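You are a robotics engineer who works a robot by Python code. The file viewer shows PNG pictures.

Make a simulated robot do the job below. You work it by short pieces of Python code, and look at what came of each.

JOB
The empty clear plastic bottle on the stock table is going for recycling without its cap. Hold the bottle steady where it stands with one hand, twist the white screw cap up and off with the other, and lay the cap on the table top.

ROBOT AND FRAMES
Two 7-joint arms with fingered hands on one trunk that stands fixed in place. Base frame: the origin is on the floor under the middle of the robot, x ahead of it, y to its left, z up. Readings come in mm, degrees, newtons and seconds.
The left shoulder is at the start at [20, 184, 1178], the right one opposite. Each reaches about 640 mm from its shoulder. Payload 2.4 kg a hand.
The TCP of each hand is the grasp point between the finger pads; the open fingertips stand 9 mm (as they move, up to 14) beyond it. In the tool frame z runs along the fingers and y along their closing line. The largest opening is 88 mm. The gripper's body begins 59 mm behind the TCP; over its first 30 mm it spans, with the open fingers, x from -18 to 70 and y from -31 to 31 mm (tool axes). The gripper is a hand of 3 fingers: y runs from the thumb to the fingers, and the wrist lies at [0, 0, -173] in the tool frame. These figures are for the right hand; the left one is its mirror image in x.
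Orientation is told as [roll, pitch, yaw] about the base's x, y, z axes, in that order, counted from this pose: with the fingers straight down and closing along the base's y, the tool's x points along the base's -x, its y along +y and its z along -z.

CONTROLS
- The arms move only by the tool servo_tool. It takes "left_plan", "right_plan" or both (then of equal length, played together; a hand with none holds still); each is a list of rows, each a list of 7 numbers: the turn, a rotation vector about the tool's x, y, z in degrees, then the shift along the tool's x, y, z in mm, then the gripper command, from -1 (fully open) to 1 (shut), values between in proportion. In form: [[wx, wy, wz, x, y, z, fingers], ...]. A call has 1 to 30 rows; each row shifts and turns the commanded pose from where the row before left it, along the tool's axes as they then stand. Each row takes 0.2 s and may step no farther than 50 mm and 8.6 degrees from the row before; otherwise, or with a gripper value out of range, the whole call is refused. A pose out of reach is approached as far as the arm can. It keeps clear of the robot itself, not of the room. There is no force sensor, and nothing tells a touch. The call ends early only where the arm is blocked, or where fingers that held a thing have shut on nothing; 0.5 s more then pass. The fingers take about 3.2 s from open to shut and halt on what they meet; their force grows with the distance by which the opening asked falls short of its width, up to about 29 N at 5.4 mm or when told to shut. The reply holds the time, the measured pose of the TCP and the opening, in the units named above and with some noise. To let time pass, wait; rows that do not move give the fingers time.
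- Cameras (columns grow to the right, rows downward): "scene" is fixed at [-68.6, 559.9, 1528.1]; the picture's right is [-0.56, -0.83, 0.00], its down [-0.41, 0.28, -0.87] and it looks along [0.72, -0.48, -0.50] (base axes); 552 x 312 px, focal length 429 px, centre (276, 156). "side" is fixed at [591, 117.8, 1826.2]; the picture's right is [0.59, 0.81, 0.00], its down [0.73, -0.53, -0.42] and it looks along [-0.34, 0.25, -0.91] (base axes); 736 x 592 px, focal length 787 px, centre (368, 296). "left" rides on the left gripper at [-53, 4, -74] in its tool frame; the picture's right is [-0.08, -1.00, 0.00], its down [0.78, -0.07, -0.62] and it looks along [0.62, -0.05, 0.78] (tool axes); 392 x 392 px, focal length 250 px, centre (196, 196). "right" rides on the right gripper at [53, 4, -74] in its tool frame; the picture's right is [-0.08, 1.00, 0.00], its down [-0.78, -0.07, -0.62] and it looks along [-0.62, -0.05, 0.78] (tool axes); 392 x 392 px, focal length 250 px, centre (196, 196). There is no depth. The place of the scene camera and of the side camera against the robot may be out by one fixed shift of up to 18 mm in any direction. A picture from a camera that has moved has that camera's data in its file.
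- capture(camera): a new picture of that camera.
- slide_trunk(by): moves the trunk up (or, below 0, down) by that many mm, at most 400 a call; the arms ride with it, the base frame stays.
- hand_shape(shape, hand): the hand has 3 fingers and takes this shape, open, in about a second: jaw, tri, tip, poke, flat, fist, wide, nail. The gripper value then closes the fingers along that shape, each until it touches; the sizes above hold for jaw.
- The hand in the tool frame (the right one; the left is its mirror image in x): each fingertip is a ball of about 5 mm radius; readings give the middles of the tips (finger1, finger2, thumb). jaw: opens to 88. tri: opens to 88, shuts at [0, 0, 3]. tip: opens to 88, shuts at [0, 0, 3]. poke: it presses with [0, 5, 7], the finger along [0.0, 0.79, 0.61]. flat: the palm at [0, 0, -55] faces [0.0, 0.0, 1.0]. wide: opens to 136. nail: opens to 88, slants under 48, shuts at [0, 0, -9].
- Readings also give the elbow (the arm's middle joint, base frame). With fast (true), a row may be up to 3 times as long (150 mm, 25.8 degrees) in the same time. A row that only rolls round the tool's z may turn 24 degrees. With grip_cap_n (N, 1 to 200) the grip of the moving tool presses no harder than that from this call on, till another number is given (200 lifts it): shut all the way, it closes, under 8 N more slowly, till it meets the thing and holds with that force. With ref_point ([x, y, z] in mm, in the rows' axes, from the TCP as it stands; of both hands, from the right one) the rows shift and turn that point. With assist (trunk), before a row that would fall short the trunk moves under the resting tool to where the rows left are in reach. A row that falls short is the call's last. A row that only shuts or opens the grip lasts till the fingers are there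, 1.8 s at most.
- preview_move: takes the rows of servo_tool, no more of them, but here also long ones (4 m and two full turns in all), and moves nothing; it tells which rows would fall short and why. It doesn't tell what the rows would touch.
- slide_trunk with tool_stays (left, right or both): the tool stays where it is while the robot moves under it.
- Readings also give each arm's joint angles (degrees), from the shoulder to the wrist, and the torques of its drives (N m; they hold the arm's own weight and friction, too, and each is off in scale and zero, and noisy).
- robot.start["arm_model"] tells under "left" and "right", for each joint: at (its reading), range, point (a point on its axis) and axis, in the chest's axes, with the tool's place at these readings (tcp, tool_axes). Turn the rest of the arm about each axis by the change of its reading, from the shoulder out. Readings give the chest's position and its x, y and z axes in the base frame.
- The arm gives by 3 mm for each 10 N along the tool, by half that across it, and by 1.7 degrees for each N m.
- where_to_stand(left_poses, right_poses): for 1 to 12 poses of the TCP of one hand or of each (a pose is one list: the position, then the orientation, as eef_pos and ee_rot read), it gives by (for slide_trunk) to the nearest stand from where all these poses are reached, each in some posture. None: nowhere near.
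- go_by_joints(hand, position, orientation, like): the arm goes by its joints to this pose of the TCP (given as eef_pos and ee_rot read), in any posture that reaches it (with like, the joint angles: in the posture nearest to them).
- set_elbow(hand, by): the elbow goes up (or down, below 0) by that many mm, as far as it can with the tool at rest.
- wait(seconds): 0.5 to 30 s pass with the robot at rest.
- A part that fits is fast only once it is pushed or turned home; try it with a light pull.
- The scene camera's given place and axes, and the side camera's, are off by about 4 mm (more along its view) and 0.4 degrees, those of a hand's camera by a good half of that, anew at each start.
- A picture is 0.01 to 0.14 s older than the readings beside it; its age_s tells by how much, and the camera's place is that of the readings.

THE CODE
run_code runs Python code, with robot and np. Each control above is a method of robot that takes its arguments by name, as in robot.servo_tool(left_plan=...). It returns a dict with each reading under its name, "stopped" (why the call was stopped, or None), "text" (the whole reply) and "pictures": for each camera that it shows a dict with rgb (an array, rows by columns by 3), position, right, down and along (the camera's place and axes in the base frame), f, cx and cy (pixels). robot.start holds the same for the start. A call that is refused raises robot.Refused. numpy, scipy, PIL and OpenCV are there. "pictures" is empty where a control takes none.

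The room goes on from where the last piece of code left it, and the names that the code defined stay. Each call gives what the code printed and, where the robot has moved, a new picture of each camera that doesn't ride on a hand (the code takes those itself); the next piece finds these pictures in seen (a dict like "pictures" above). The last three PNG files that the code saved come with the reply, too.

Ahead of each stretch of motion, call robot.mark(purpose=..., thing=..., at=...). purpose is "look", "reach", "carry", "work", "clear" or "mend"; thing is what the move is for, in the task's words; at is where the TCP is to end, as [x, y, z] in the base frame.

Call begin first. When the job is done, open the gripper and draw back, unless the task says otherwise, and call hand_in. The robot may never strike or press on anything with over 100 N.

Request:
begin()

```text
The code runs in /workdir/runs/start0.
t: 0.0
left_eef_pos: [270.7, 290.1, 1319.4]
left_ee_rot: [-0.1, 0.0, 0.0]
left_gripper_width: 88.1
left_shape: jaw
left_fingertips: [[-7.7, 48.6, 2.5], [8.0, 48.7, 2.9], [0.1, -50.6, 2.7]]
left_joint angles: [165.8, -5.4, -40.0, 65.3, 13.7, -106.6, 55.5]
left_joint torques: [4.55, -0.84, -0.48, -1.87, 0.0, 0.02, -0.02]
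left_elbow: [101.3, 177.4, 1405.9]
right_eef_pos: [270.8, 54.7, 1232.0]
right_ee_rot: [0.1, -0.1, -0.1]
right_gripper_width: 87.9
right_shape: jaw
right_fingertips: [[8.3, 48.9, 4.2], [-7.9, 49.2, 4.9], [0.2, -50.2, 3.2]]
right_joint angles: [152.7, -9.3, 57.3, 66.6, -18.0, -90.6, -34.3]
right_joint torques: [5.31, 3.65, 0.48, -2.99, 0.02, 0.0, 0.0]
right_elbow: [138.6, -125.3, 1376.2]
trunk travel left (down, up): [-391.0, 439.0]
chest position: [0.9, -1.3, 1177.3]
chest axes: [[1.0, 0.0, -0.0002], [0.0, 1.0, -0.0001], [0.0002, 0.0001, 1.0]]
at 0 s; pictures: scene, side
```

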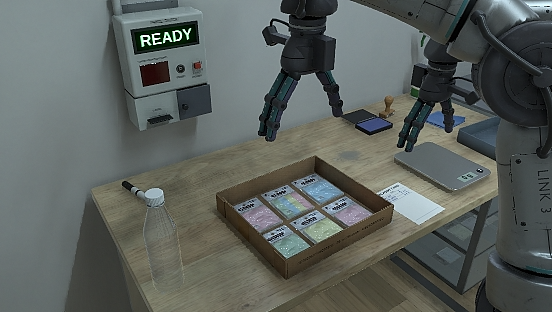

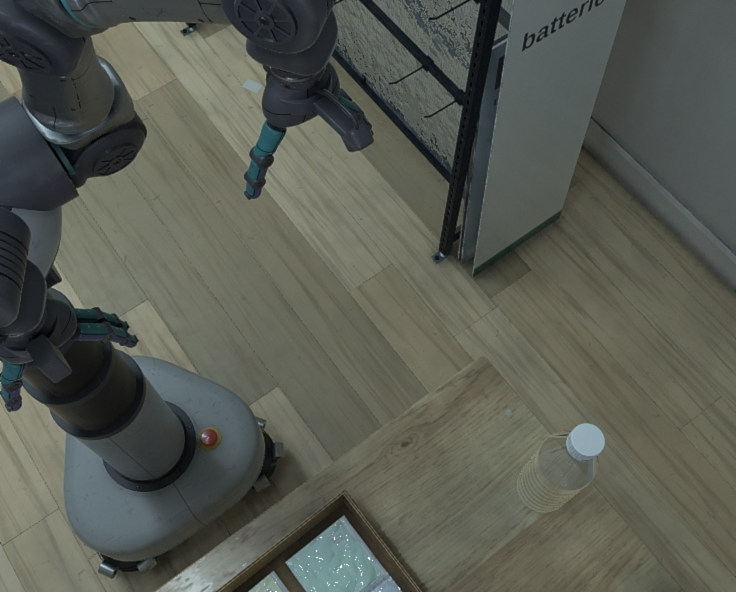

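```python
from PIL import Image
import json
print(robot.start.keys())
print(json.dumps(robot.start['arm_model'],default=lambda o: np.array(o).tolist()))
P={}
for c in ['scene','side','left','right']:
    r=robot.capture(camera=c)
    P[c]=r['pictures'][c]
    print(c,{k:(np.round(v,4).tolist() if k!='rgb' else v.shape) for k,v in P[c].items()})
def crop(p,box,s,name):
    im=Image.fromarray(np.array(p['rgb']).astype(np.uint8)).crop(box)
    im=im.resize((im.width*s,im.height*s),Image.BICUBIC); im.save(name)
crop(P['scene'],(90,160,240,312),6,'a.png')
crop(P['side'],(480,390,640,550),6,'b.png')
Image.fromarray(np.hstack([P['left']['rgb'],P['right']['rgb']])).resize((1568,784)).save('c.png')
```

```text
dict_keys(['stopped', 'text', 't', 'left_eef_pos', 'left_ee_rot', 'left_gripper_width', 'left_shape', 'left_fingertips', 'left_joint angles', 'left_joint torques', 'left_elbow', 'right_eef_pos', 'right_ee_rot', 'right_gripper_width', 'right_shape', 'right_fingertips', 'right_joint angles', 'right_joint torques', 'right_elbow', 'trunk travel left (down, up)', 'chest position', 'chest axes', 'pictures', 'arm_model'])
{"left": {"at": [165.81, -5.35, -40.01, 65.32, 13.71, -106.56, 55.51], "range": [[-66.0, 170.0], [-23.0, 147.0], [-147.0, 147.0], [2.0, 144.0], [-164.0, 164.0], [-115.0, 115.0], [-172.0, 172.0]], "point": [[19.8, 123.1, 0.2], [19.8, 184.2, 0.3], [37.3, 177.5, 69.5], [98.0, 178.7, 227.8], [151.3, 207.8, 272.3], [269.9, 289.3, 315.2], [269.9, 289.3, 260.2]], "axis": [[0.0, -1.0, -0.0001], [-0.9695, 0.0, 0.245], [-0.2439, 0.0934, -0.9653], [-0.6059, 0.7625, 0.2268], [-0.7899, -0.5427, -0.2854], [0.5662, -0.8243, 0.0004], [-0.0006, 0.0, 1.0]], "slides": [false, false, false, false, false, false, false], "tcp": [270.0, 289.3, 142.1], "tool_axes": [[-1.0, 0.0001, -0.0006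], [0.0001, 1.0, 0.0], [0.0006, 0.0, -1.0]]}, "right": {"at": [152.74, -9.29, 57.32, 66.57, -18.02, -90.56, -34.31], "range": [[-66.0, 170.0], [-23.0, 147.0], [-147.0, 147.0], [2.0, 144.0], [-164.0, 164.0], [-115.0, 115.0], [-172.0, 172.0]], "point": [[19.8, -123.3, 0.2], [19.8, -184.4, 0.2], [52.2, -172.8, 63.2], [138.8, -124.1, 200.5], [185.1, -70.5, 226.2], [269.6, 53.6, 227.9], [269.7, 53.6, 172.9]], "axis": [[0.0, -1.0, -0.0001], [0.8891, 0.0, -0.4578], [0.4518, 0.1613, 0.8774], [-0.7882, 0.5329, 0.3079], [0.5631, 0.8263, 0.0112], [0.8264, -0.5631, 0.0015], [0.0021, 0.0004, -1.0]], "slides": [false, false, false, false, false, false, false], "tcp": [270.0, 53.7, 54.8], "tool_axes": [[-1.0, -0.0006, -0.0021], [-0.0006, 1.0, 0.0004], [0.0021, 0.0004, -1.0]]}}
scene {'position': [-68.6, 559.9, 1528.1], 'right': [-0.5592, -0.829, 0.0], 'down': [-0.4141, 0.2793, -0.8663], 'along': [0.7182, -0.4845, -0.4995], 'f': 428.6, 'cx': 276.0, 'cy': 156.0, 'age_s': 0.066, 'rgb': (312, 552, 3)}
side {'position': [591.0, 117.8, 1826.2], 'right': [0.5904, 0.8071, 0.0], 'down': [0.7311, -0.5348, -0.4236], 'along': [-0.3419, 0.2501, -0.9059], 'f': 787.1, 'cx': 368.0, 'cy': 296.0, 'age_s': 0.074, 'rgb': (592, 736, 3)}
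left {'position': [323.5, 295.2, 1392.6], 'right': [0.0851, -0.9964, 0.0014], 'down': [-0.7814, -0.0658, 0.6205], 'along': [-0.6182, -0.054, -0.7842], 'f': 249.6, 'cx': 196.0, 'cy': 196.0, 'age_s': 0.051, 'rgb': (392, 392, 3)}
right {'position': [216.9, 58.5, 1304.6], 'right': [0.0843, 0.9965, 0.0019], 'down': [0.7791, -0.0671, 0.6233], 'along': [0.6212, -0.0511, -0.782], 'f': 249.6, 'cx': 196.0, 'cy': 196.0, 'age_s': 0.044, 'rgb': (392, 392, 3)}
at 0 s; pictures: a.png, b.png, c.png
```

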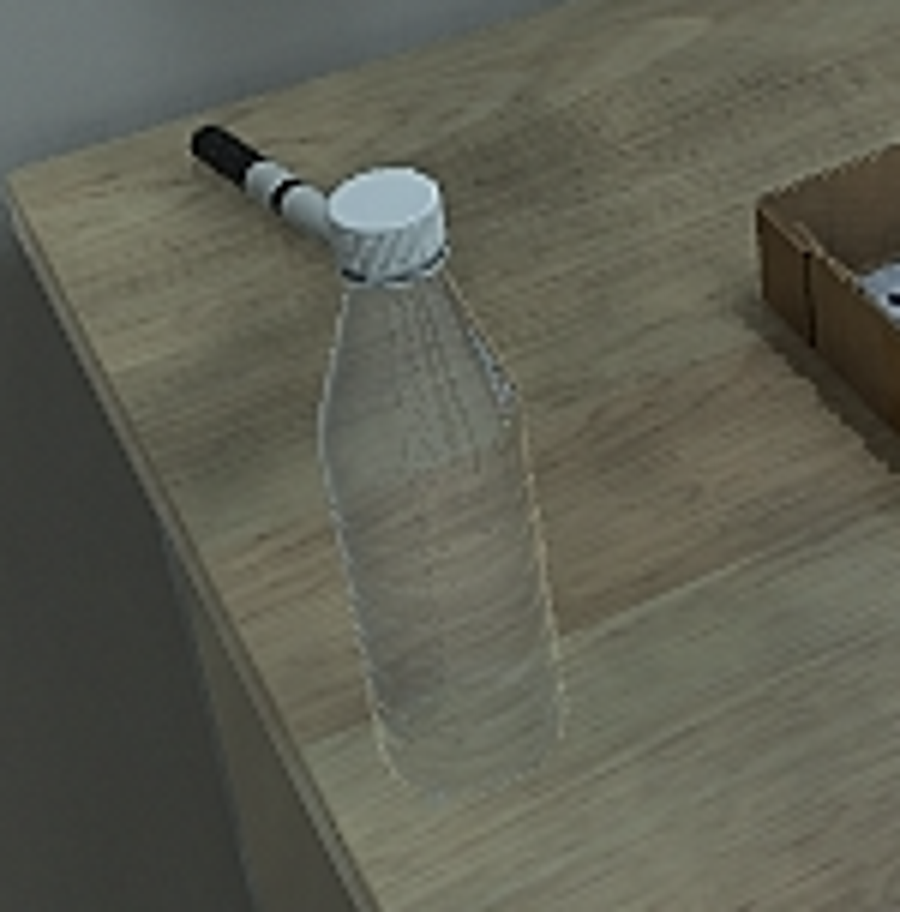

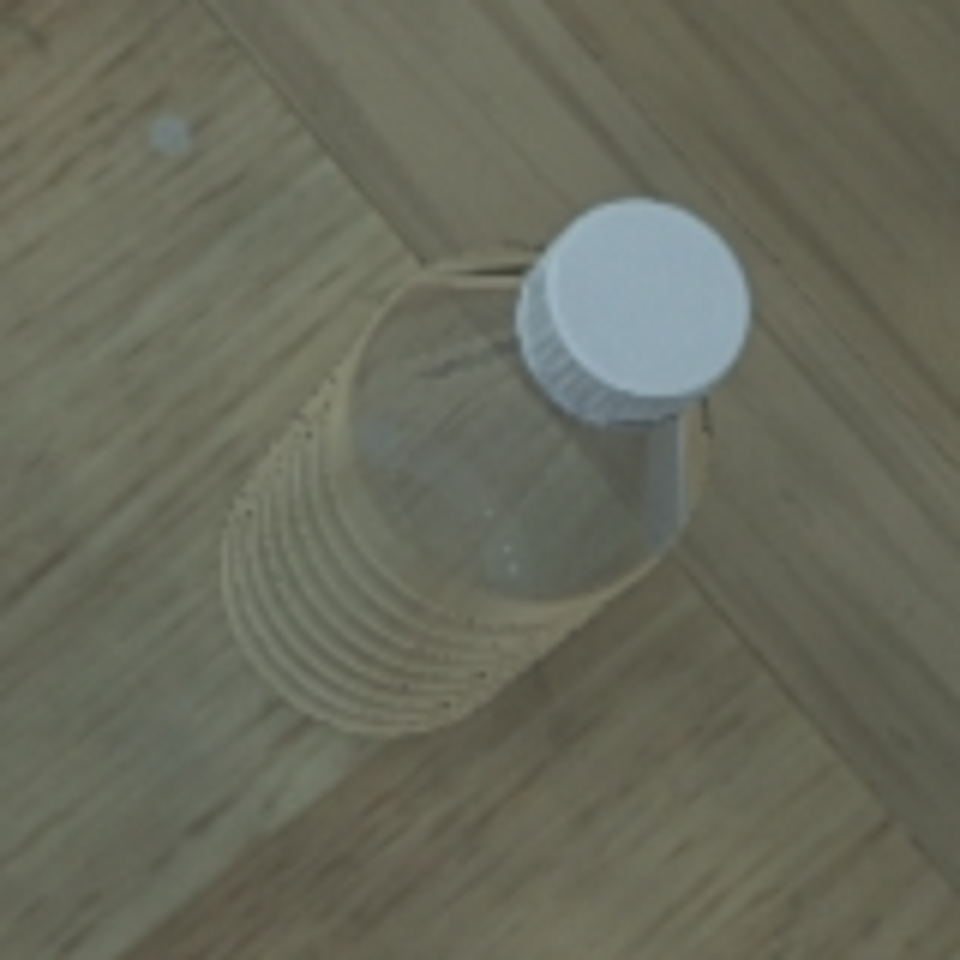

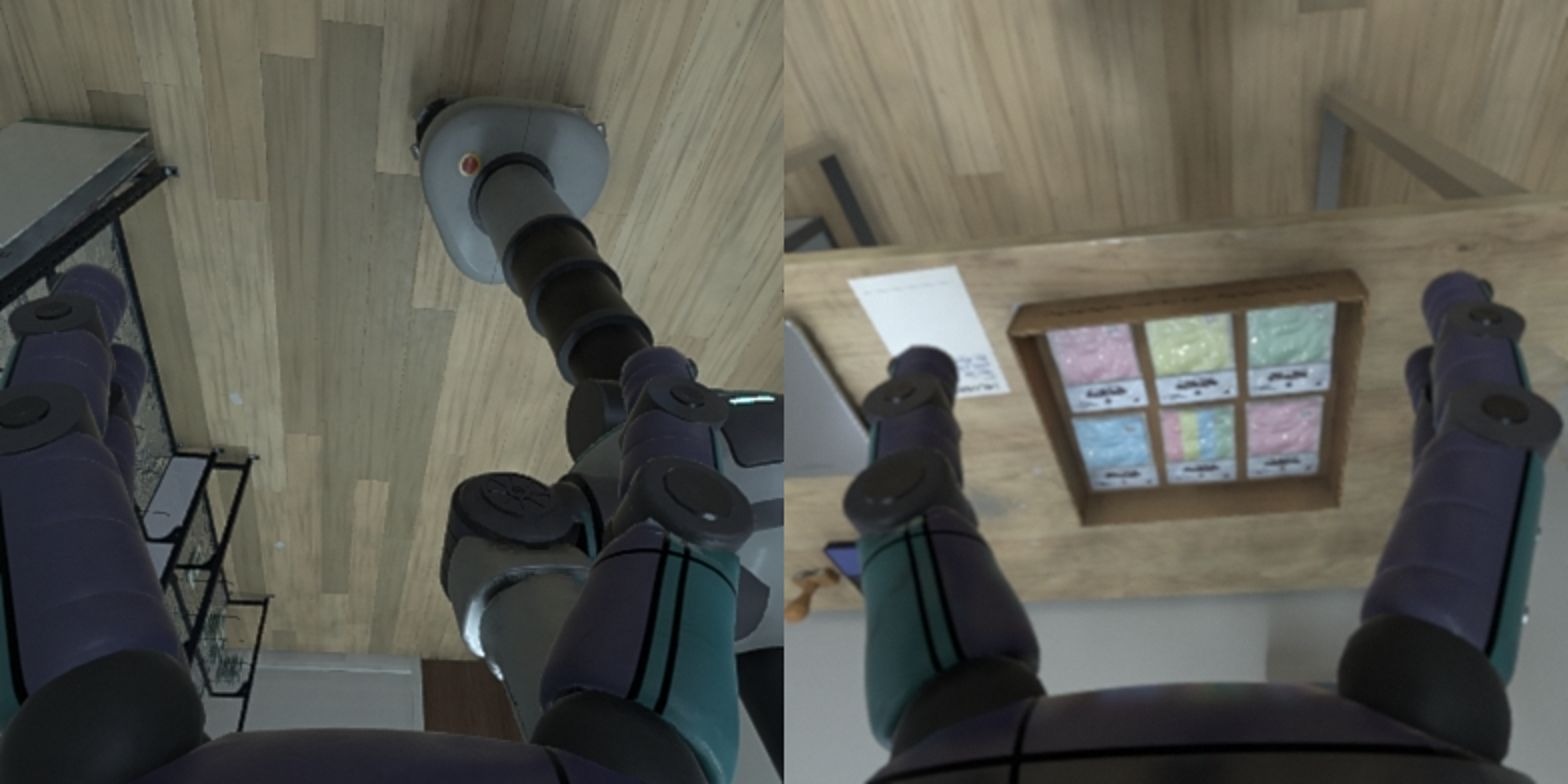

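```python
def ray(p,u,v):
    d=np.array(p['along'])+np.array(p['right'])*(u-p['cx'])/p['f']+np.array(p['down'])*(v-p['cy'])/p['f']
    return np.array(p['position'],float),d/np.linalg.norm(d)
def tri(rs):
    A=np.zeros((3,3));b=np.zeros(3)
    for o,d in rs:
        M=np.eye(3)-np.outer(d,d);A+=M;b+=M@o
    x=np.linalg.solve(A,b)
    return x,[round(float(np.linalg.norm(np.cross(x-o,d))),1) for o,d in rs]
def proj(p,X):
    d=np.array(X,float)-np.array(p['position']);z=d@np.array(p['along'])
    return np.array([p['cx']+p['f']*(d@np.array(p['right']))/z,p['cy']+p['f']*(d@np.array(p['down']))/z])
def onz(p,u,v,z):
    o,d=ray(p,u,v);return o+d*(z-o[2])/d[2]
cap,e=tri([ray(P['scene'],154.2,193.2),ray(P['side'],588,439.5)]);print(cap,e)
for c in ['scene','side']:
    print(c,(cap-np.array(P[c]['position']))@np.array(P[c]['along'])/P[c]['f'])
# box near-left top corner
print(tri([ray(P['scene'],286,262),ray(P['side'],345,491),ray(P['right'],(1353-784)/2,269/2)]))
print(tri([ray(P['scene'],286,262),ray(P['side'],345,491)]))
crop(P['scene'],(200,140,420,300),5,'a.png')
crop(P['side'],(200,340,560,592),3,'b.png')
crop(P['right'],(80,80,392,300),4,'c.png')
```

```text
[ 557.96385776  394.59627476 1101.31524645] [2.1, 2.1]
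scene 1.7341735929129751
side 0.9365962439261172
(array([426.02309861, 196.76785059, 920.28067909]), [14.3, 7.6, 18.8])
(array([433.22265025, 199.60137203, 934.73289646]), [1.4, 1.4])
at 0 s; pictures: a.png, b.png, c.png
```

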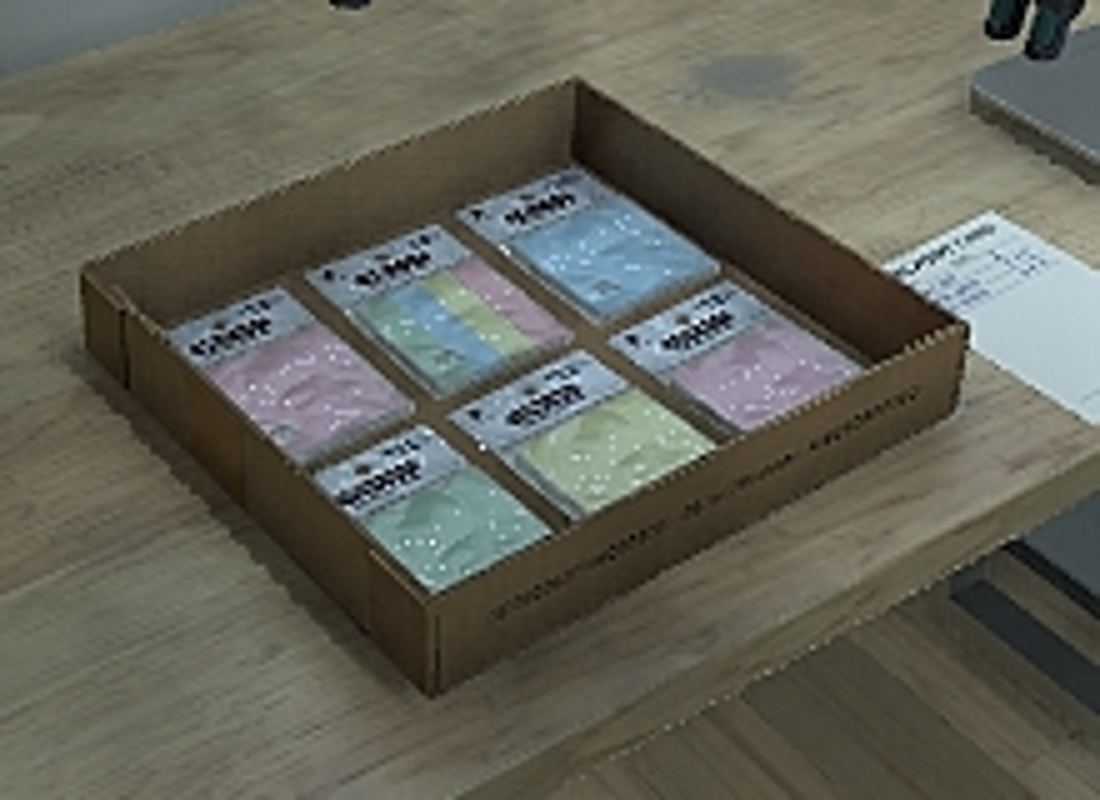

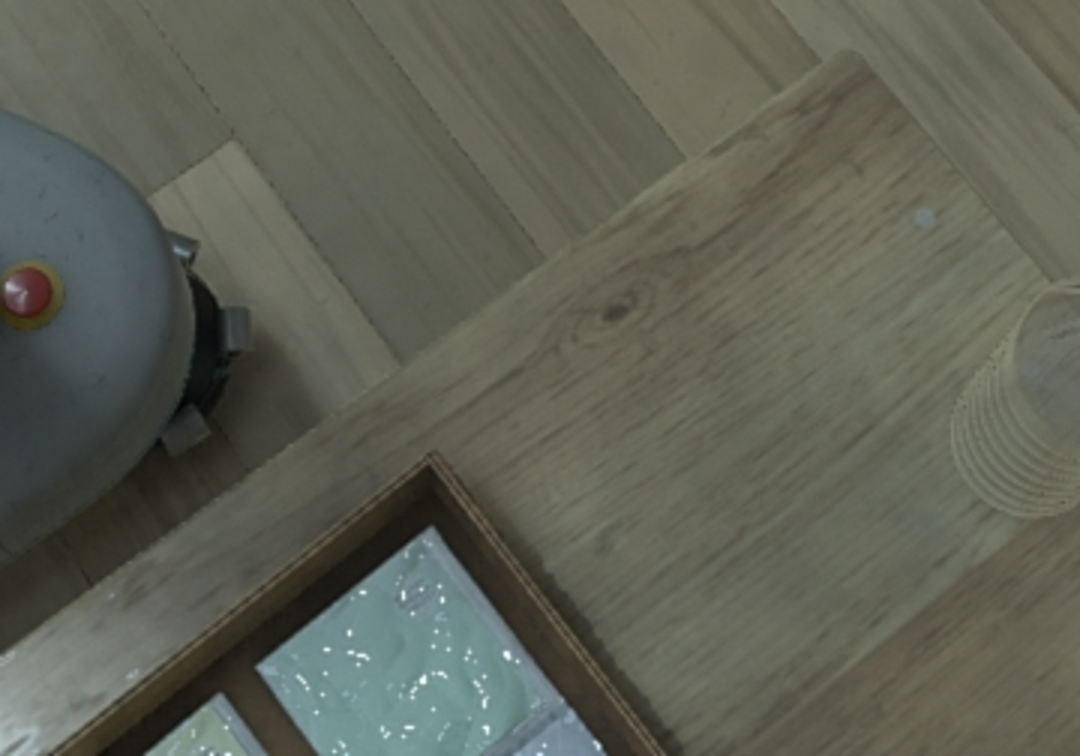

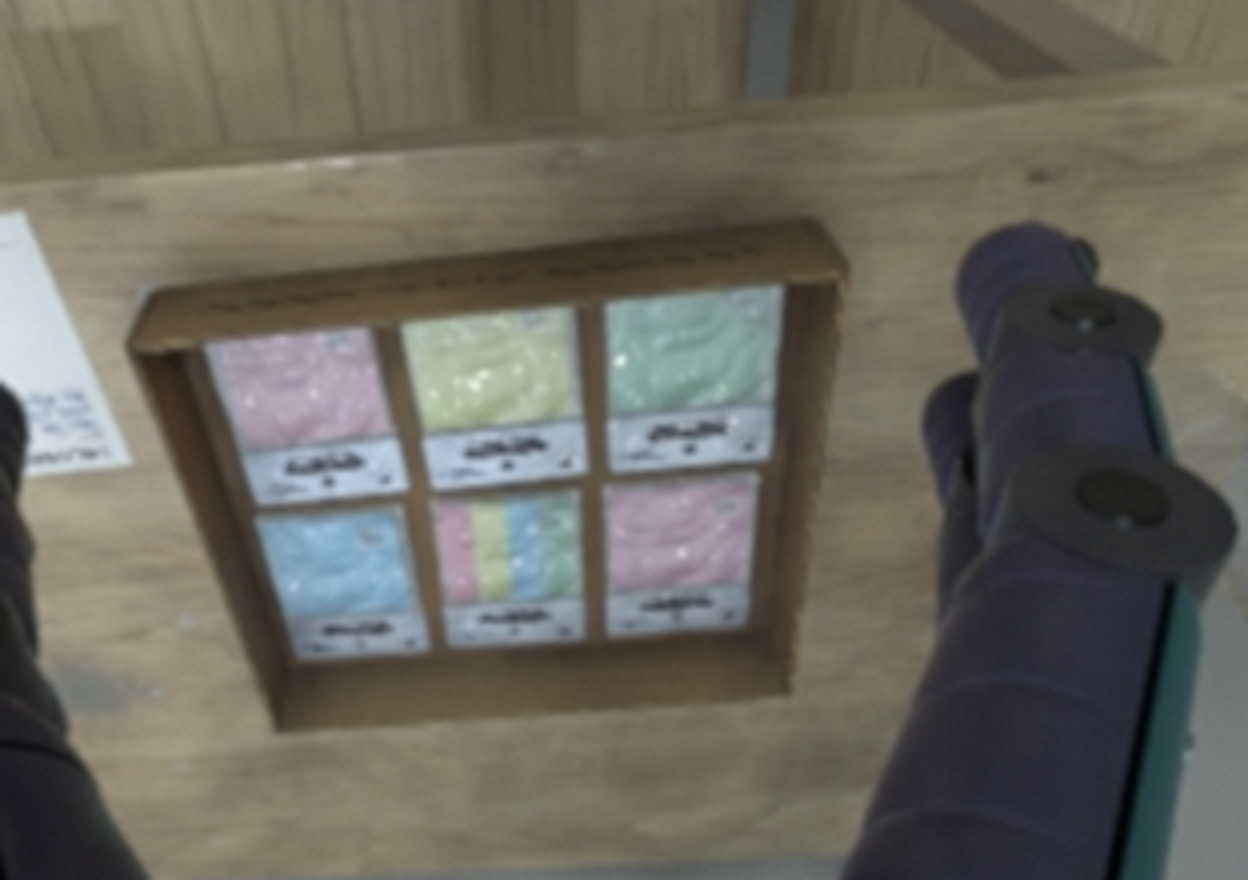

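```python
from scipy.spatial.transform import Rotation as Rot
from PIL import ImageDraw
R0=np.diag([-1.,1,-1])
def Rof(rpy): return Rot.from_euler('xyz',rpy,degrees=True).as_matrix()@R0
def rpyof(R): return Rot.from_matrix(R@R0.T).as_euler('xyz',degrees=True)
st=robot.start
def tips(r,h):
    R=Rof(r[h+'_ee_rot']);return [np.array(r[h+'_eef_pos'])+R@np.array(t) for t in r[h+'_fingertips']]
def crop2(p,box,s,pts=(),lines=()):
    im=Image.fromarray(np.array(p['rgb']).astype(np.uint8)).crop(box)
    im=im.resize((im.width*s,im.height*s),Image.BICUBIC);d=ImageDraw.Draw(im)
    for X in pts:
        u,v=(proj(p,X)-box[:2])*s
        d.ellipse([u-3,v-3,u+3,v+3],outline='red')
    for L in lines:
        d.line([tuple((proj(p,X)-box[:2])*s) for X in L],fill='yellow')
    return im
T=tips(st,'left')+tips(st,'right');print(np.round(T))
crop2(P['scene'],(240,70,440,170),7,T).save('a.png')
crop2(P['side'],(220,110,320,220),8,T).save('b.png')
crop2(P['side'],(0,290,160,430),7,T).save('c.png')
M={'nlt':{'scene':(286.4,260.6),'side':(344.3,491),'right':(292,148)},
'nlb':{'scene':(286.4,279.4),'right':(283.75,134.5)},
'nrt':{'scene':(393.6,205),'right':(112,166.75)},
'frt':{'scene':(315.4,155.2),'right':(149.25,262.5)},
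'flt':{'scene':(216,194),'right':(278,253)},
'knot':{'side':(405.7,443.7),'right':(339.5,124)}}
for k,m in M.items(): print(k,tri([ray(P[c],*uv) for c,uv in m.items()]))
```

```text
[[ 278.  339. 1317.]
 [ 263.  339. 1316.]
 [ 271.  239. 1317.]
 [ 263.  104. 1228.]
 [ 279.  104. 1227.]
 [ 271.    5. 1229.]]
nlt (array([430.25412096, 199.56775645, 935.03345728]), [4.1, 3.3, 6.1])
nlb (array([423.76340493, 199.62637573, 891.93784485]), [4.0, 4.0])
nrt (array([428.91258185, -98.49269904, 948.45891277]), [3.0, 3.0])
frt (array([704.26742161, -93.35480541, 943.43821896]), [6.6, 6.6])
flt (array([700.81458216, 210.25201499, 937.55606409]), [5.5, 5.5])
knot (array([418.91987829, 302.04344367, 869.60750541]), [1.5, 1.5])
at 0 s; pictures: a.png, b.png, c.png
```

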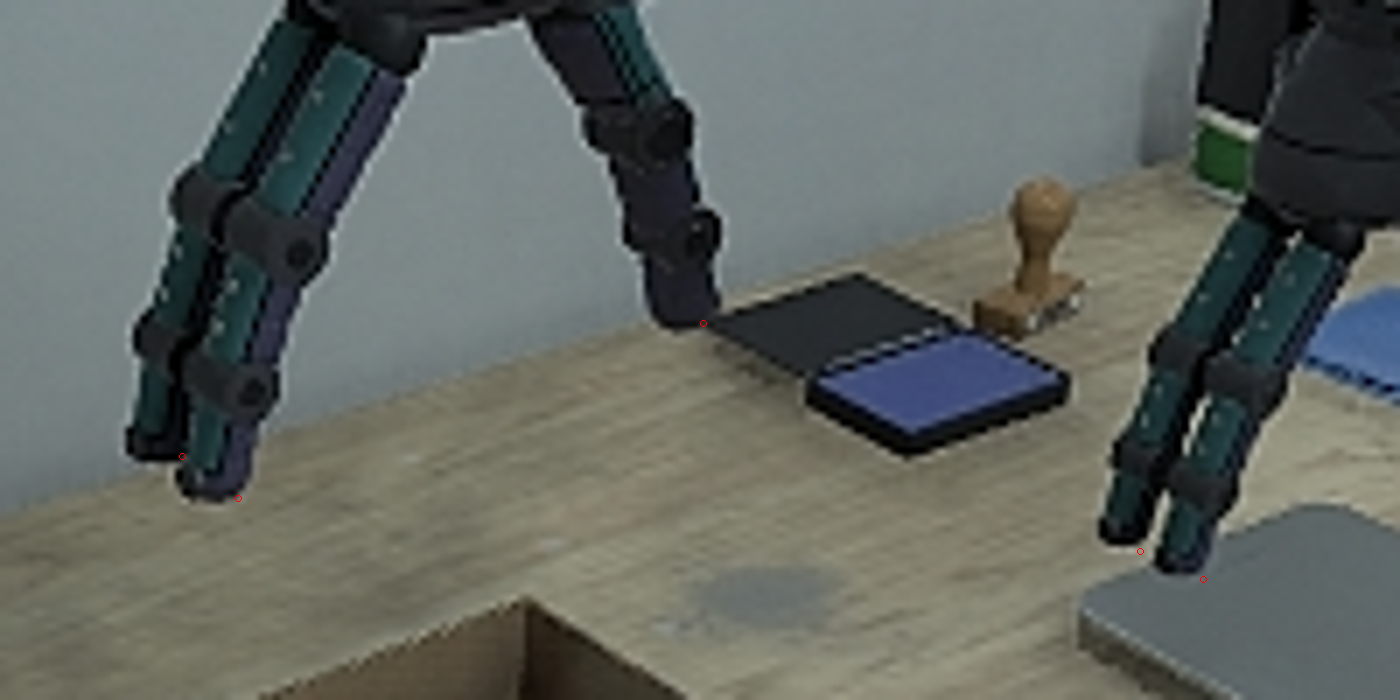

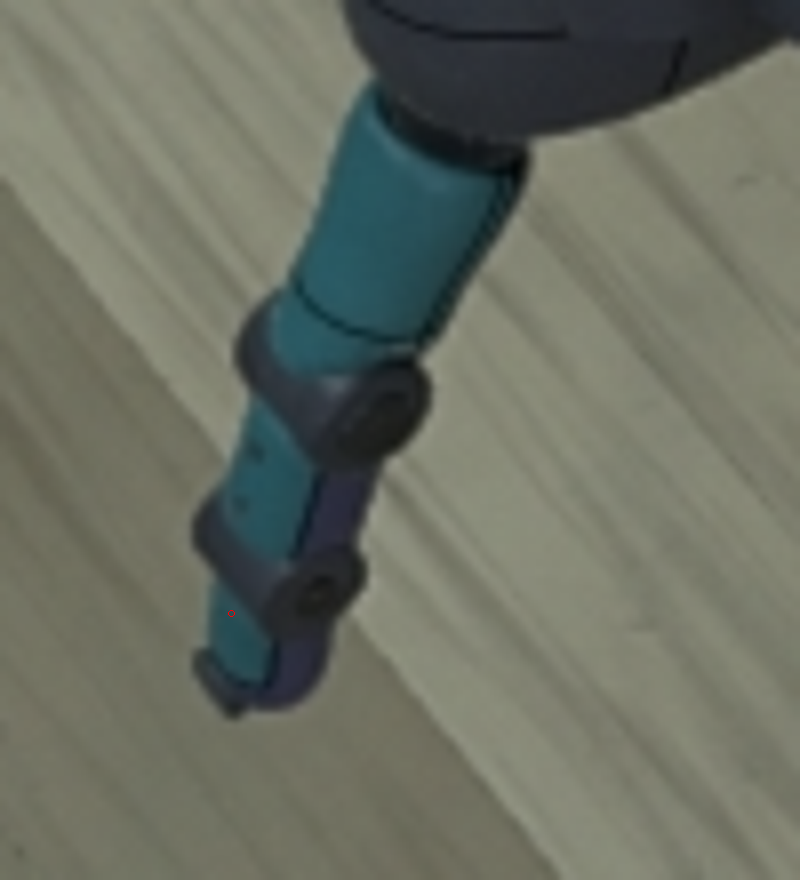

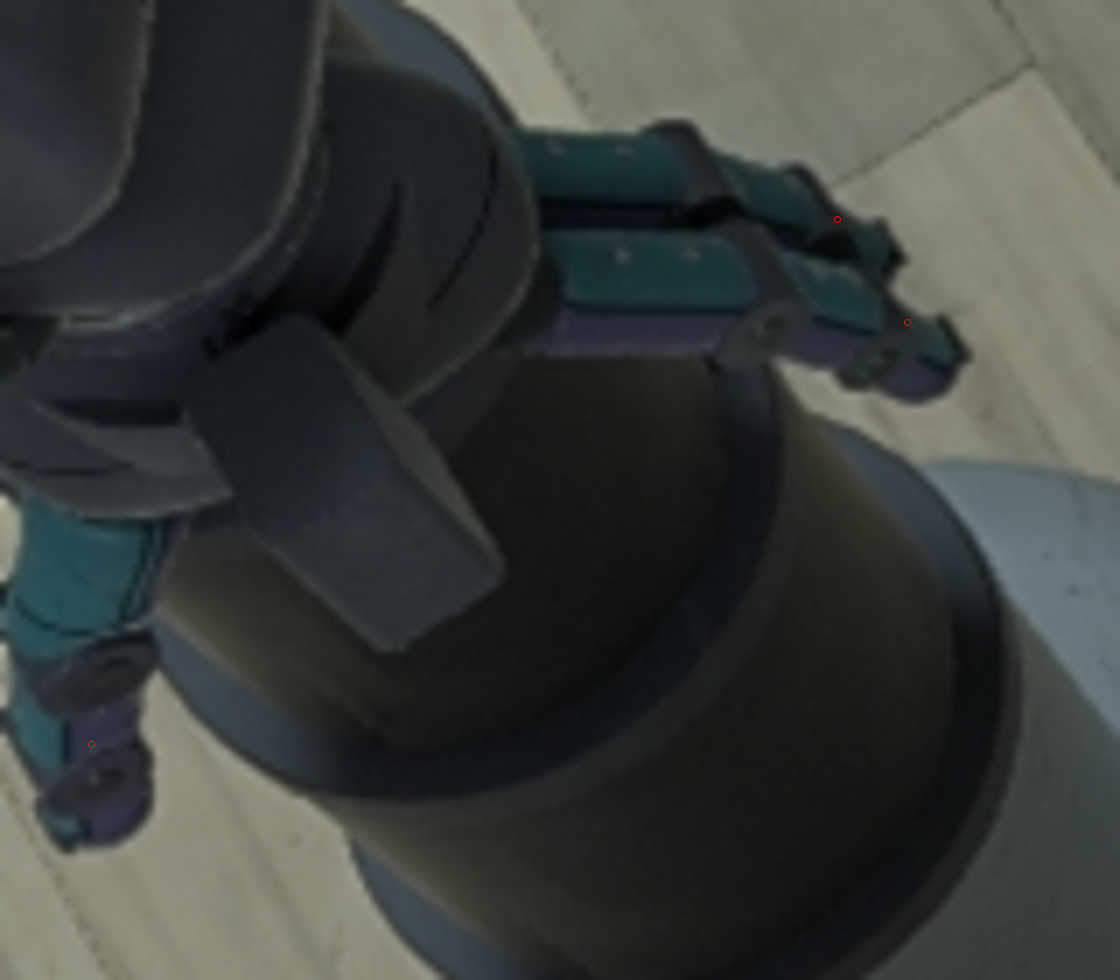

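```python
from scipy.optimize import least_squares
def px(box,s,u,v): return (box[0]+u/s,box[1]+v/s)
known=[] # (cam, pic, X, uv)
for X,uv in zip([T[0],T[1],T[2],T[3],T[4]],[(158,430),(217,468),(682,295),(1182,550),(1125,521)]):
    known.append(('scene',P['scene'],X,px((240,70),7,*uv),1.0))
known.append(('side',P['side'],T[2],px((220,110),8,272,660),1.5))
known.append(('side',P['side'],T[5],px((0,290),7,105,805),1.5))
known.append(('side',P['side'],T[4],px((0,290),7,918,365),1.5))
obs={k:[(c,P[c],uv) for c,uv in m.items()] for k,m in M.items()}
obs['cap']=[('scene',P['scene'],(154.2,193.2)),('side',P['side'],(588,439.5))]
cams=['scene','side','left','right']
def corr(c,p,x):
    i=cams.index(c);v=x[3+6*i:9+6*i]
    A=np.array([p['right'],p['down'],p['along']]).T
    q=dict(p);q['position']=np.array(p['position'])+A@v[:3]+(x[:3] if i<2 else 0)
    A=A@Rot.from_rotvec(v[3:],degrees=True).as_matrix()
    q['right'],q['down'],q['along']=A.T
    return q
def bundle(extra=None):
    keys=list(obs)
    x0=np.concatenate([np.zeros(27)]+[tri([ray(p,*uv) for c,p,uv in obs[k]])[0] for k in keys])
    def f(x):
        r=list(x[:3]/10)
        for i in range(4):
            v=x[3+6*i:9+6*i];s=1 if i<2 else .55
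            r+=list(v[:3]/(np.array([2.5,2.5,4])*s))+list(v[3:]/(0.3*s))
        for c,p,X,uv,s in known: r+=list((proj(corr(c,p,x),X)-uv)/s)
        pts={k:x[27+3*j:30+3*j] for j,k in enumerate(keys)}
        for k in keys:
            for c,p,uv in obs[k]: r+=list((proj(corr(c,p,x),pts[k])-uv)/0.7)
        zs=np.array([pts[k][2] for k in ['nlt','nrt','frt','flt']]);r+=list((zs-zs.mean())/0.7)
        r.append((pts['knot'][2]-pts['nlb'][2])/1)
        if extra: r+=extra(pts)
        return np.array(r)
    s=least_squares(f,x0);cov=np.linalg.inv(s.jac.T@s.jac);sd=np.sqrt(np.diag(cov))
    print('cost',s.cost,'shift',s.x[:3].round(1));print(s.x[3:27].reshape(4,6).round(2))
    pts={k:s.x[27+3*j:30+3*j] for j,k in enumerate(keys)}
    for j,k in enumerate(keys): print(k,pts[k].round(1),sd[27+3*j:30+3*j].round(1))
    return s.x[:27],pts
cal,pts=bundle()
C={c:corr(c,P[c],cal) for c in cams}
cap=pts['cap'];zt=pts['nlb'][2]
def circ(c,r,z): return [[c[0]+r*np.cos(a),c[1]+r*np.sin(a),z] for a in np.linspace(0,2*np.pi,49)]
L=[circ(cap,16,cap[2]),circ(cap,16,cap[2]-16),circ(cap,31,zt),circ(cap,31,cap[2]-80)]
crop2(C['scene'],(90,160,240,312),6,lines=L).save('a.png')
crop2(C['side'],(480,390,640,550),6,lines=L).save('b.png')
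print('table corner',onz(C['side'],483,355,zt),onz(C['side'],620,520,zt),onz(C['side'],200,557,zt),onz(C['scene'],91,189,zt))
print('marker',onz(C['scene'],124,183,zt+8),onz(C['scene'],145,198,zt+8))
```

```text
cost 5.745947028763266 shift [-7.4 -0.5 -1.2]
[[ 0.47 -1.35 -0.45 -0.28 -0.23  0.12]
 [ 0.15 -0.25  4.05 -0.    0.    0.08]
 [ 0.   -0.   -0.    0.   -0.    0.  ]
 [-0.22  0.58 -1.56 -0.13 -0.    0.03]]
nlt [425.3 200.5 934. ] [1.5 1.2 2.7]
nlb [425.1 200.9 883.3] [2.  1.5 3.2]
nrt [ 435.1 -106.6  933.9] [2.2 2.5 2.9]
frt [711.2 -97.4 934. ] [4.1 2.7 2.9]
flt [701.8 211.4 933.8] [3.7 1.9 2.9]
knot [414.  297.5 883.1] [1.7 1.7 3.3]
cap [ 550.1  396.2 1098.3] [1.9 1.6 2.2]
table corner [381.31356622 446.46979316 883.27383761] [632.66950993 443.65836419 883.27383761] [379.4958915   29.16010299 883.27383761] [975.11789319 445.91737943 883.27383761]
marker [941.68414413 367.28272701 891.27383761] [843.55486224 343.83214366 891.27383761]
at 0 s; pictures: a.png, b.png
```

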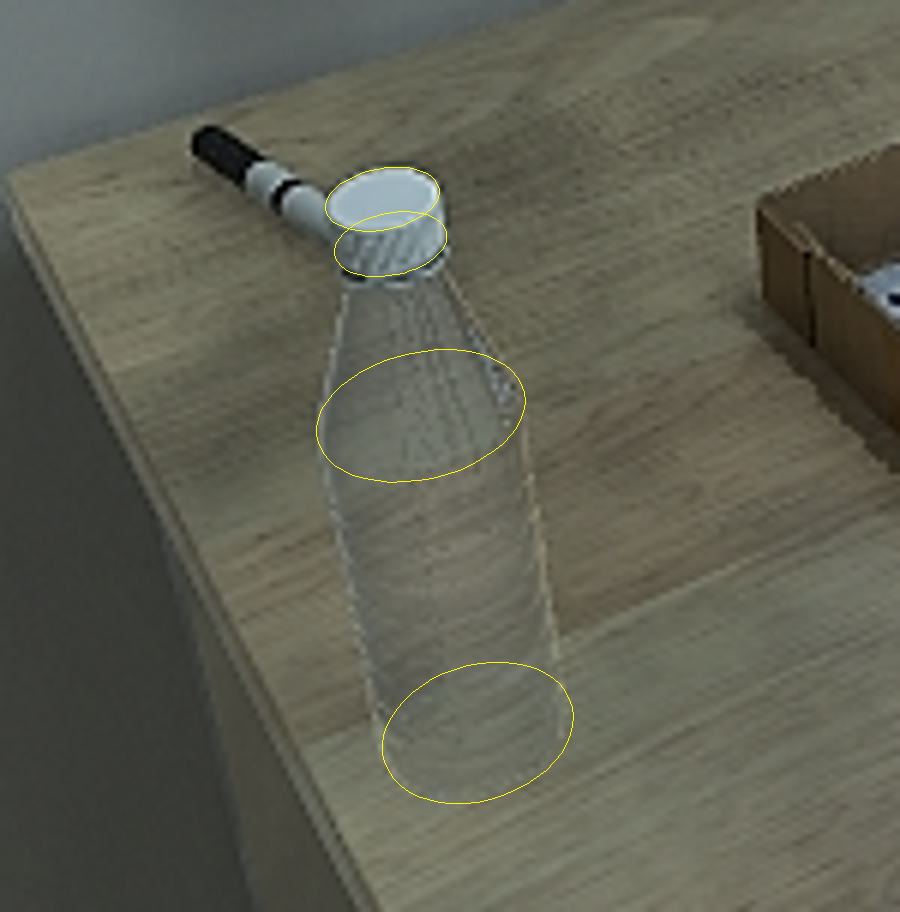

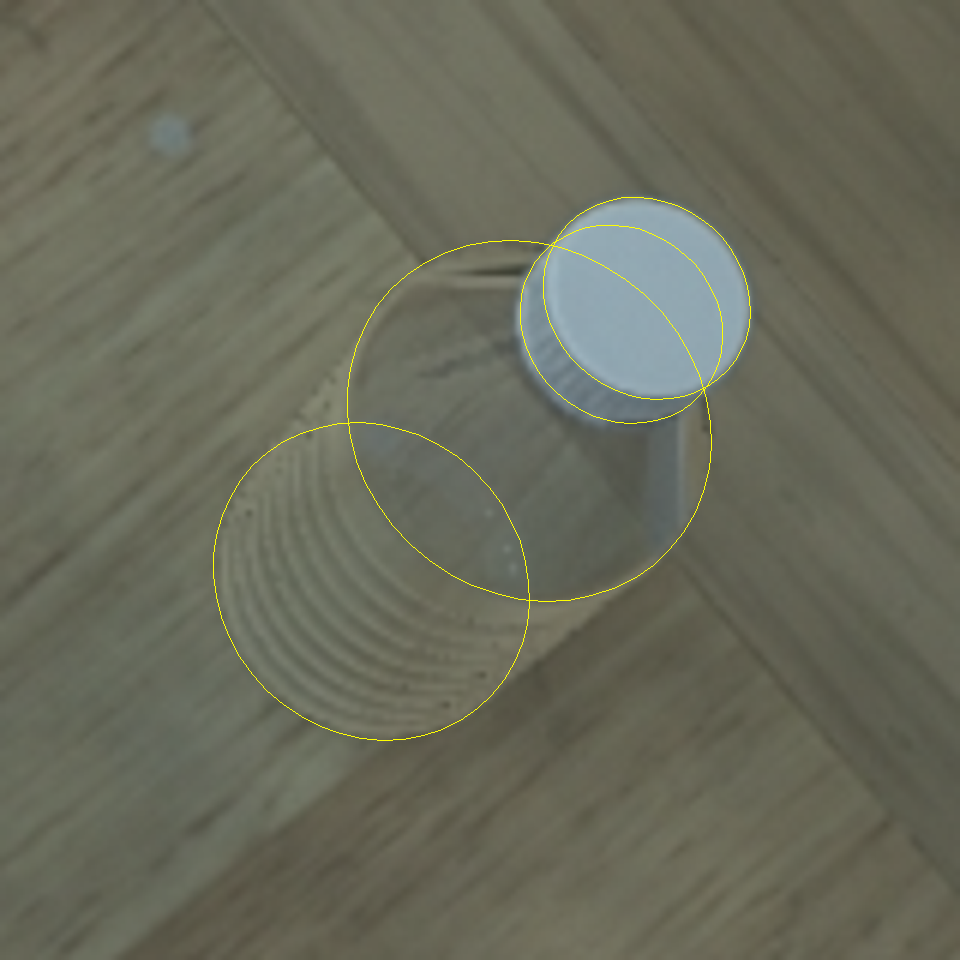

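```python
def frame(z,y):
    z=np.array(z,float);z/=np.linalg.norm(z);y=np.array(y,float);y-=z*(y@z);y/=np.linalg.norm(y)
    return np.array([np.cross(y,z),y,z]).T
def side_R(az,dn=0,flip=False):
    a=np.radians(az);d=np.radians(dn)
    return frame([np.cos(a)*np.cos(d),np.sin(a)*np.cos(d),-np.sin(d)],np.array([-np.sin(a),np.cos(a),0])*(-1 if flip else 1))
def pose(p,R): return [float(v) for v in p]+[float(v) for v in rpyof(R)]
def wts(**k):
    try: return robot.where_to_stand(**k)['text']
    except robot.Refused as e: return 'REF '+str(e)
print(wts(left_poses=[[550,396,1092,0,0,0]]))
print(wts(left_poses=[pose([550,396,980],side_R(22,10))]))
print(wts(right_poses=[pose([550,396,980],side_R(47,5))]))
print(wts(right_poses=[[550,396,1092,0,0,0]]))
print([m for m in dir(robot) if not m.startswith('_')])
```

```text
by: None
by: -200.0
by: None
by: None
['Refused', 'start']
at 0 s; pictures: scene, side
```

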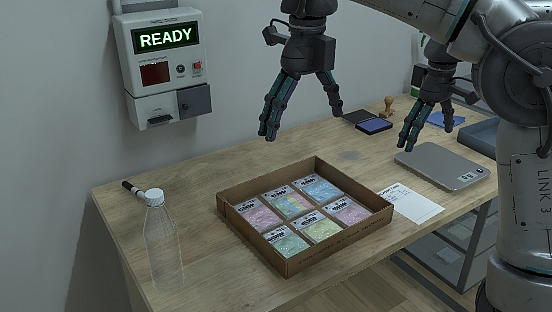

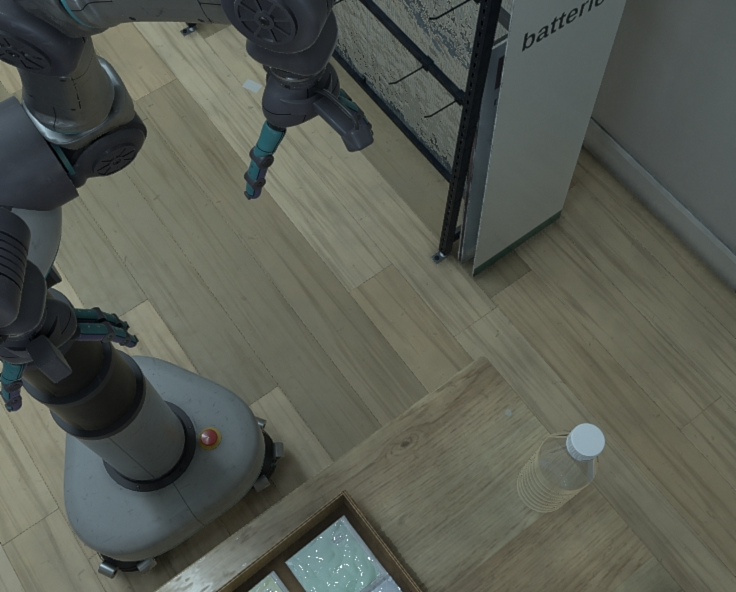

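```python
def row(p0,R0_,p1,R1,g):
    return [float(v) for v in Rot.from_matrix(R0_.T@R1).as_rotvec(degrees=True)]+[float(v) for v in R0_.T@(np.array(p1)-np.array(p0))]+[float(g)]
pr=np.array(st['right_eef_pos']);Rr=Rof(st['right_ee_rot'])
pl=np.array(st['left_eef_pos']);Rl=Rof(st['left_ee_rot'])
print(robot.preview_move(right_plan=[row(pr,Rr,[550,396,1092],side_R(47,5),-1)])['text'])
print(robot.preview_move(left_plan=[row(pl,Rl,[550,396,1092],Rof([0,0,0]),-1)])['text'])
u=np.array([530,580])/np.hypot(530,580)
for d in [600,620,640,660,700,740,786]:
    p=np.array([20,-184])+u*d
    print(d,p.round(),[wts(right_poses=[pose([*p,z],side_R(47.6,0,f))]) for z in (980,1090) for f in (0,1)])
```

```text
right hand would fall short: row 1 (row 1: joint 2 at its end (1 is at the shoulder); short by 288.0 mm and 59.0 degrees; no clear posture reaches the last pose from here; with assist the robot looks for a place from which the rows are in reach)
right fingertips at the last pose, as now bent (base frame): [[515.0, 431.0, 1083.0], [516.0, 432.0, 1099.0], [587.0, 364.0, 1091.0]]
left hand would fall short: row 1 (row 1: the arm is stretched; short by 194.0 mm and 0.0 degrees; no clear posture reaches the last pose from here; with assist the robot looks for a place from which the rows are in reach)
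left fingertips at the last pose, as now bent (base frame): [[558.0, 445.0, 1089.0], [542.0, 445.0, 1089.0], [550.0, 346.0, 1089.0]]
code6:11: UserWarning: Gimbal lock detected. Setting third angle to zero since it is not possible to uniquely determine all angles.
  print(d,p.round(),[wts(right_poses=[pose([*p,z],side_R(47.6,0,f))]) for z in (980,1090) for f in (0,1)])
600 [425. 259.] ['by: -200.0', 'by: -200.0', 'by: -100.0', 'by: -100.0']
620 [438. 274.] ['by: None', 'by: None', 'by: None', 'by: None']
640 [452. 288.] ['by: None', 'by: None', 'by: None', 'by: None']
660 [465. 303.] ['by: None', 'by: None', 'by: None', 'by: None']
700 [492. 333.] ['by: None', 'by: None', 'by: None', 'by: None']
740 [519. 362.] ['by: None', 'by: None', 'by: None', 'by: None']
786 [550. 396.] ['by: None', 'by: None', 'by: None', 'by: None']
at 0 s; pictures: scene, side
```

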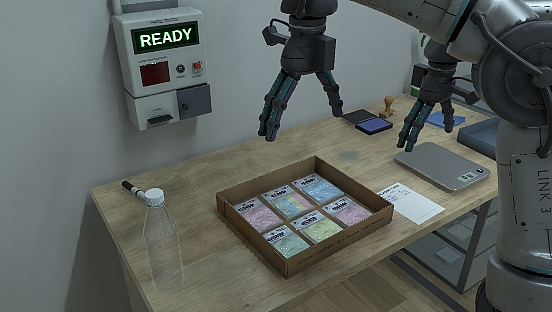

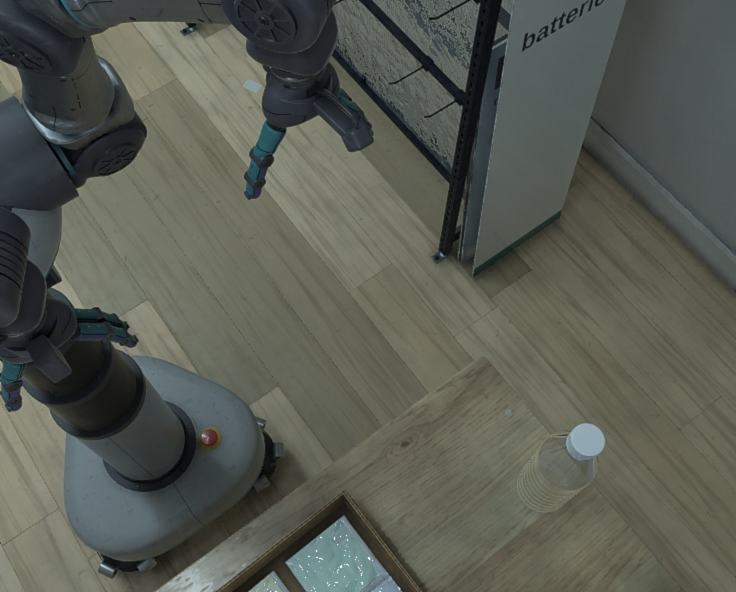

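```python
import cv2,warnings
warnings.filterwarnings('ignore')
def topview(p,z,xr=(340,760),yr=(-480,480),s=1.5):
    xs=np.arange(xr[1],xr[0],-1/s);ys=np.arange(yr[1],yr[0],-1/s)
    X,Y=np.meshgrid(xs,ys,indexing='ij');D=np.stack([X,Y,np.full_like(X,z)],-1)-np.array(p['position'])
    zz=D@np.array(p['along']);u=p['cx']+p['f']*(D@np.array(p['right']))/zz-.5;v=p['cy']+p['f']*(D@np.array(p['down']))/zz-.5
    im=Image.fromarray(cv2.remap(np.array(p['rgb']).astype(np.uint8),u.astype(np.float32),v.astype(np.float32),cv2.INTER_CUBIC));d=ImageDraw.Draw(im)
    for x in range(int(np.ceil(xr[0]/50))*50,xr[1],50):
        for y in range(int(np.ceil(yr[0]/50))*50,yr[1],50):
            a,b=(yr[1]-y)*s,(xr[1]-x)*s;d.ellipse([a-1,b-1,a+1,b+1],fill='red')
            if x%100==0 and y%100==0:d.text((a+2,b),f'{x},{y}',fill='yellow')
    return im
topview(C['scene'],zt).save('a.png');topview(C['right'],zt).save('b.png')
AM=st['arm_model']
def fk(h,q):
    m=AM[h];R=np.eye(3);t=np.zeros(3);J=[]
    for i in range(7):
        a=np.array(m['axis'][i]);a=a/np.linalg.norm(a);p=np.array(m['point'][i])
        J.append(R@p+t)
        Ri=Rot.from_rotvec(a*np.radians(q[i]-m['at'][i])).as_matrix()
        t=t+R@(p-Ri@p);R=R@Ri
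    return R@np.array(m['tcp'])+t,R@np.array(m['tool_axes']).T,np.array(J)
def ik(h,p,R,cz,q0):
    m=AM[h];lo,hi=np.array(m['range']).T;p=np.array(p)-[0,0,cz];q0=np.clip(q0,lo+1,hi-1)
    def f(q):
        a,B,J=fk(h,q);return np.r_[a-p,3*Rot.from_matrix(B.T@R).as_rotvec(degrees=True),0.01*(q-q0)]
    s=least_squares(f,q0,bounds=(lo,hi));return s.x,np.linalg.norm(s.fun[:6])
for q4 in [2,10,20,30,40,50,60]:
    q=np.array(AM['right']['at']);q[3]=q4;J=fk('right',q)[2];print(q4,np.linalg.norm(J[5]-J[1]).round())
for cz in [1177,1140,1110,1080]:
    print(cz)
    for nm,h,p,R in [('Lg','left',[554,398,992],side_R(22,5)),('Ls','left',[398,-30,992],side_R(-35,5)),('Rc','right',[397,-30,1092],Rof([0,0,0])),('Rc0','right',[397,0,1092],Rof([0,0,0])),('Rc+','right',[397,-30,1122],Rof([0,0,0])),('Rp','right',[425,-280,895],Rof([0,0,0]))]:
        q,e=ik(h,p,R,cz,np.array(AM[h]['at']));print('  ',nm,q.round(),round(e,1),(fk(h,q)[2][3]+[0,0,cz]).round())
```

```text
2 461.0
10 463.0
20 462.0
30 458.0
40 450.0
50 439.0
60 425.0
1177
   Lg [ 91.  14. -18.  51.   9.  44. 102.] 0.0 [ 250.  249. 1154.]
   Ls [106.  -9.  21. 108. -18.  80.  73.] 0.0 [ 253.  139. 1218.]
   Rc [127.  -2.  42.  65. -33. -73. -50.] 0.0 [ 221. -159. 1307.]
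   Rc0 [125.  -8.  43.  57. -31. -76. -49.] 0.0 [ 223. -135. 1296.]
   Rc+ [129.  -2.  43.  60. -31. -79. -51.] 0.0 [ 216. -158. 1314.]
   Rp [ 98.  29.  31.  56. -46. -53. -82.] 0.0 [ 237. -287. 1187.]
1140
   Lg [100.  16. -14.  60.   4.  44.  99.] 0.0 [ 249.  255. 1156.]
   Ls [ 115.   -8.   23.  114.  164.  -78. -106.] 0.0 [ 244.  141. 1217.]
   Rc [130.  -2.  44.  59. -31. -81. -52.] 0.0 [ 215. -157. 1279.]
   Rc0 [127.  -8.  45.  51. -30. -84. -51.] 0.0 [ 217. -131. 1267.]
   Rc+ [131.  -3.  45.  52. -30. -87. -53.] 0.0 [ 211. -151. 1282.]
   Rp [106.  30.  30.  61. -46. -56. -80.] 0.0 [ 231. -294. 1176.]
1110
   Lg [107.  17. -13.  65.   2.  43.  96.] 0.0 [ 244.  260. 1154.]
   Ls [121.  -6.  25. 118. -14.  75.  74.] 0.0 [ 234.  148. 1214.]
   Rc [131.  -3.  45.  52. -30. -87. -53.] 0.0 [ 211. -151. 1252.]
   Rc0 [128. -10.  46.  43. -29. -91. -53.] 0.0 [ 214. -124. 1239.]
   Rc+ [131.  -6.  46.  43. -30. -95. -56.] 0.0 [ 209. -141. 1252.]
   Rp [111.  31.  30.  64. -46. -59. -80.] 0.0 [ 225. -297. 1165.]
1080
   Lg [114.  18. -11.  69.   1.  41.  93.] 0.0 [ 237.  264. 1148.]
   Ls [129.  -5.  27. 121. -13.  71.  75.] 0.0 [ 220.  152. 1210.]
   Rc [131.  -6.  46.  43. -30. -95. -56.] 0.0 [ 209. -141. 1222.]
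   Rc0 [ 126.  -14.   46.   29.  -29. -101.  -56.] 0.0 [ 214. -108. 1201.]
   Rc+ [ 128.  -11.   46.   24.  -30. -107.  -61.] 0.0 [ 212. -119. 1209.]
   Rp [116.  32.  30.  65. -46. -63. -80.] 0.0 [ 219. -299. 1151.]
at 0 s; pictures: a.png, b.png
```

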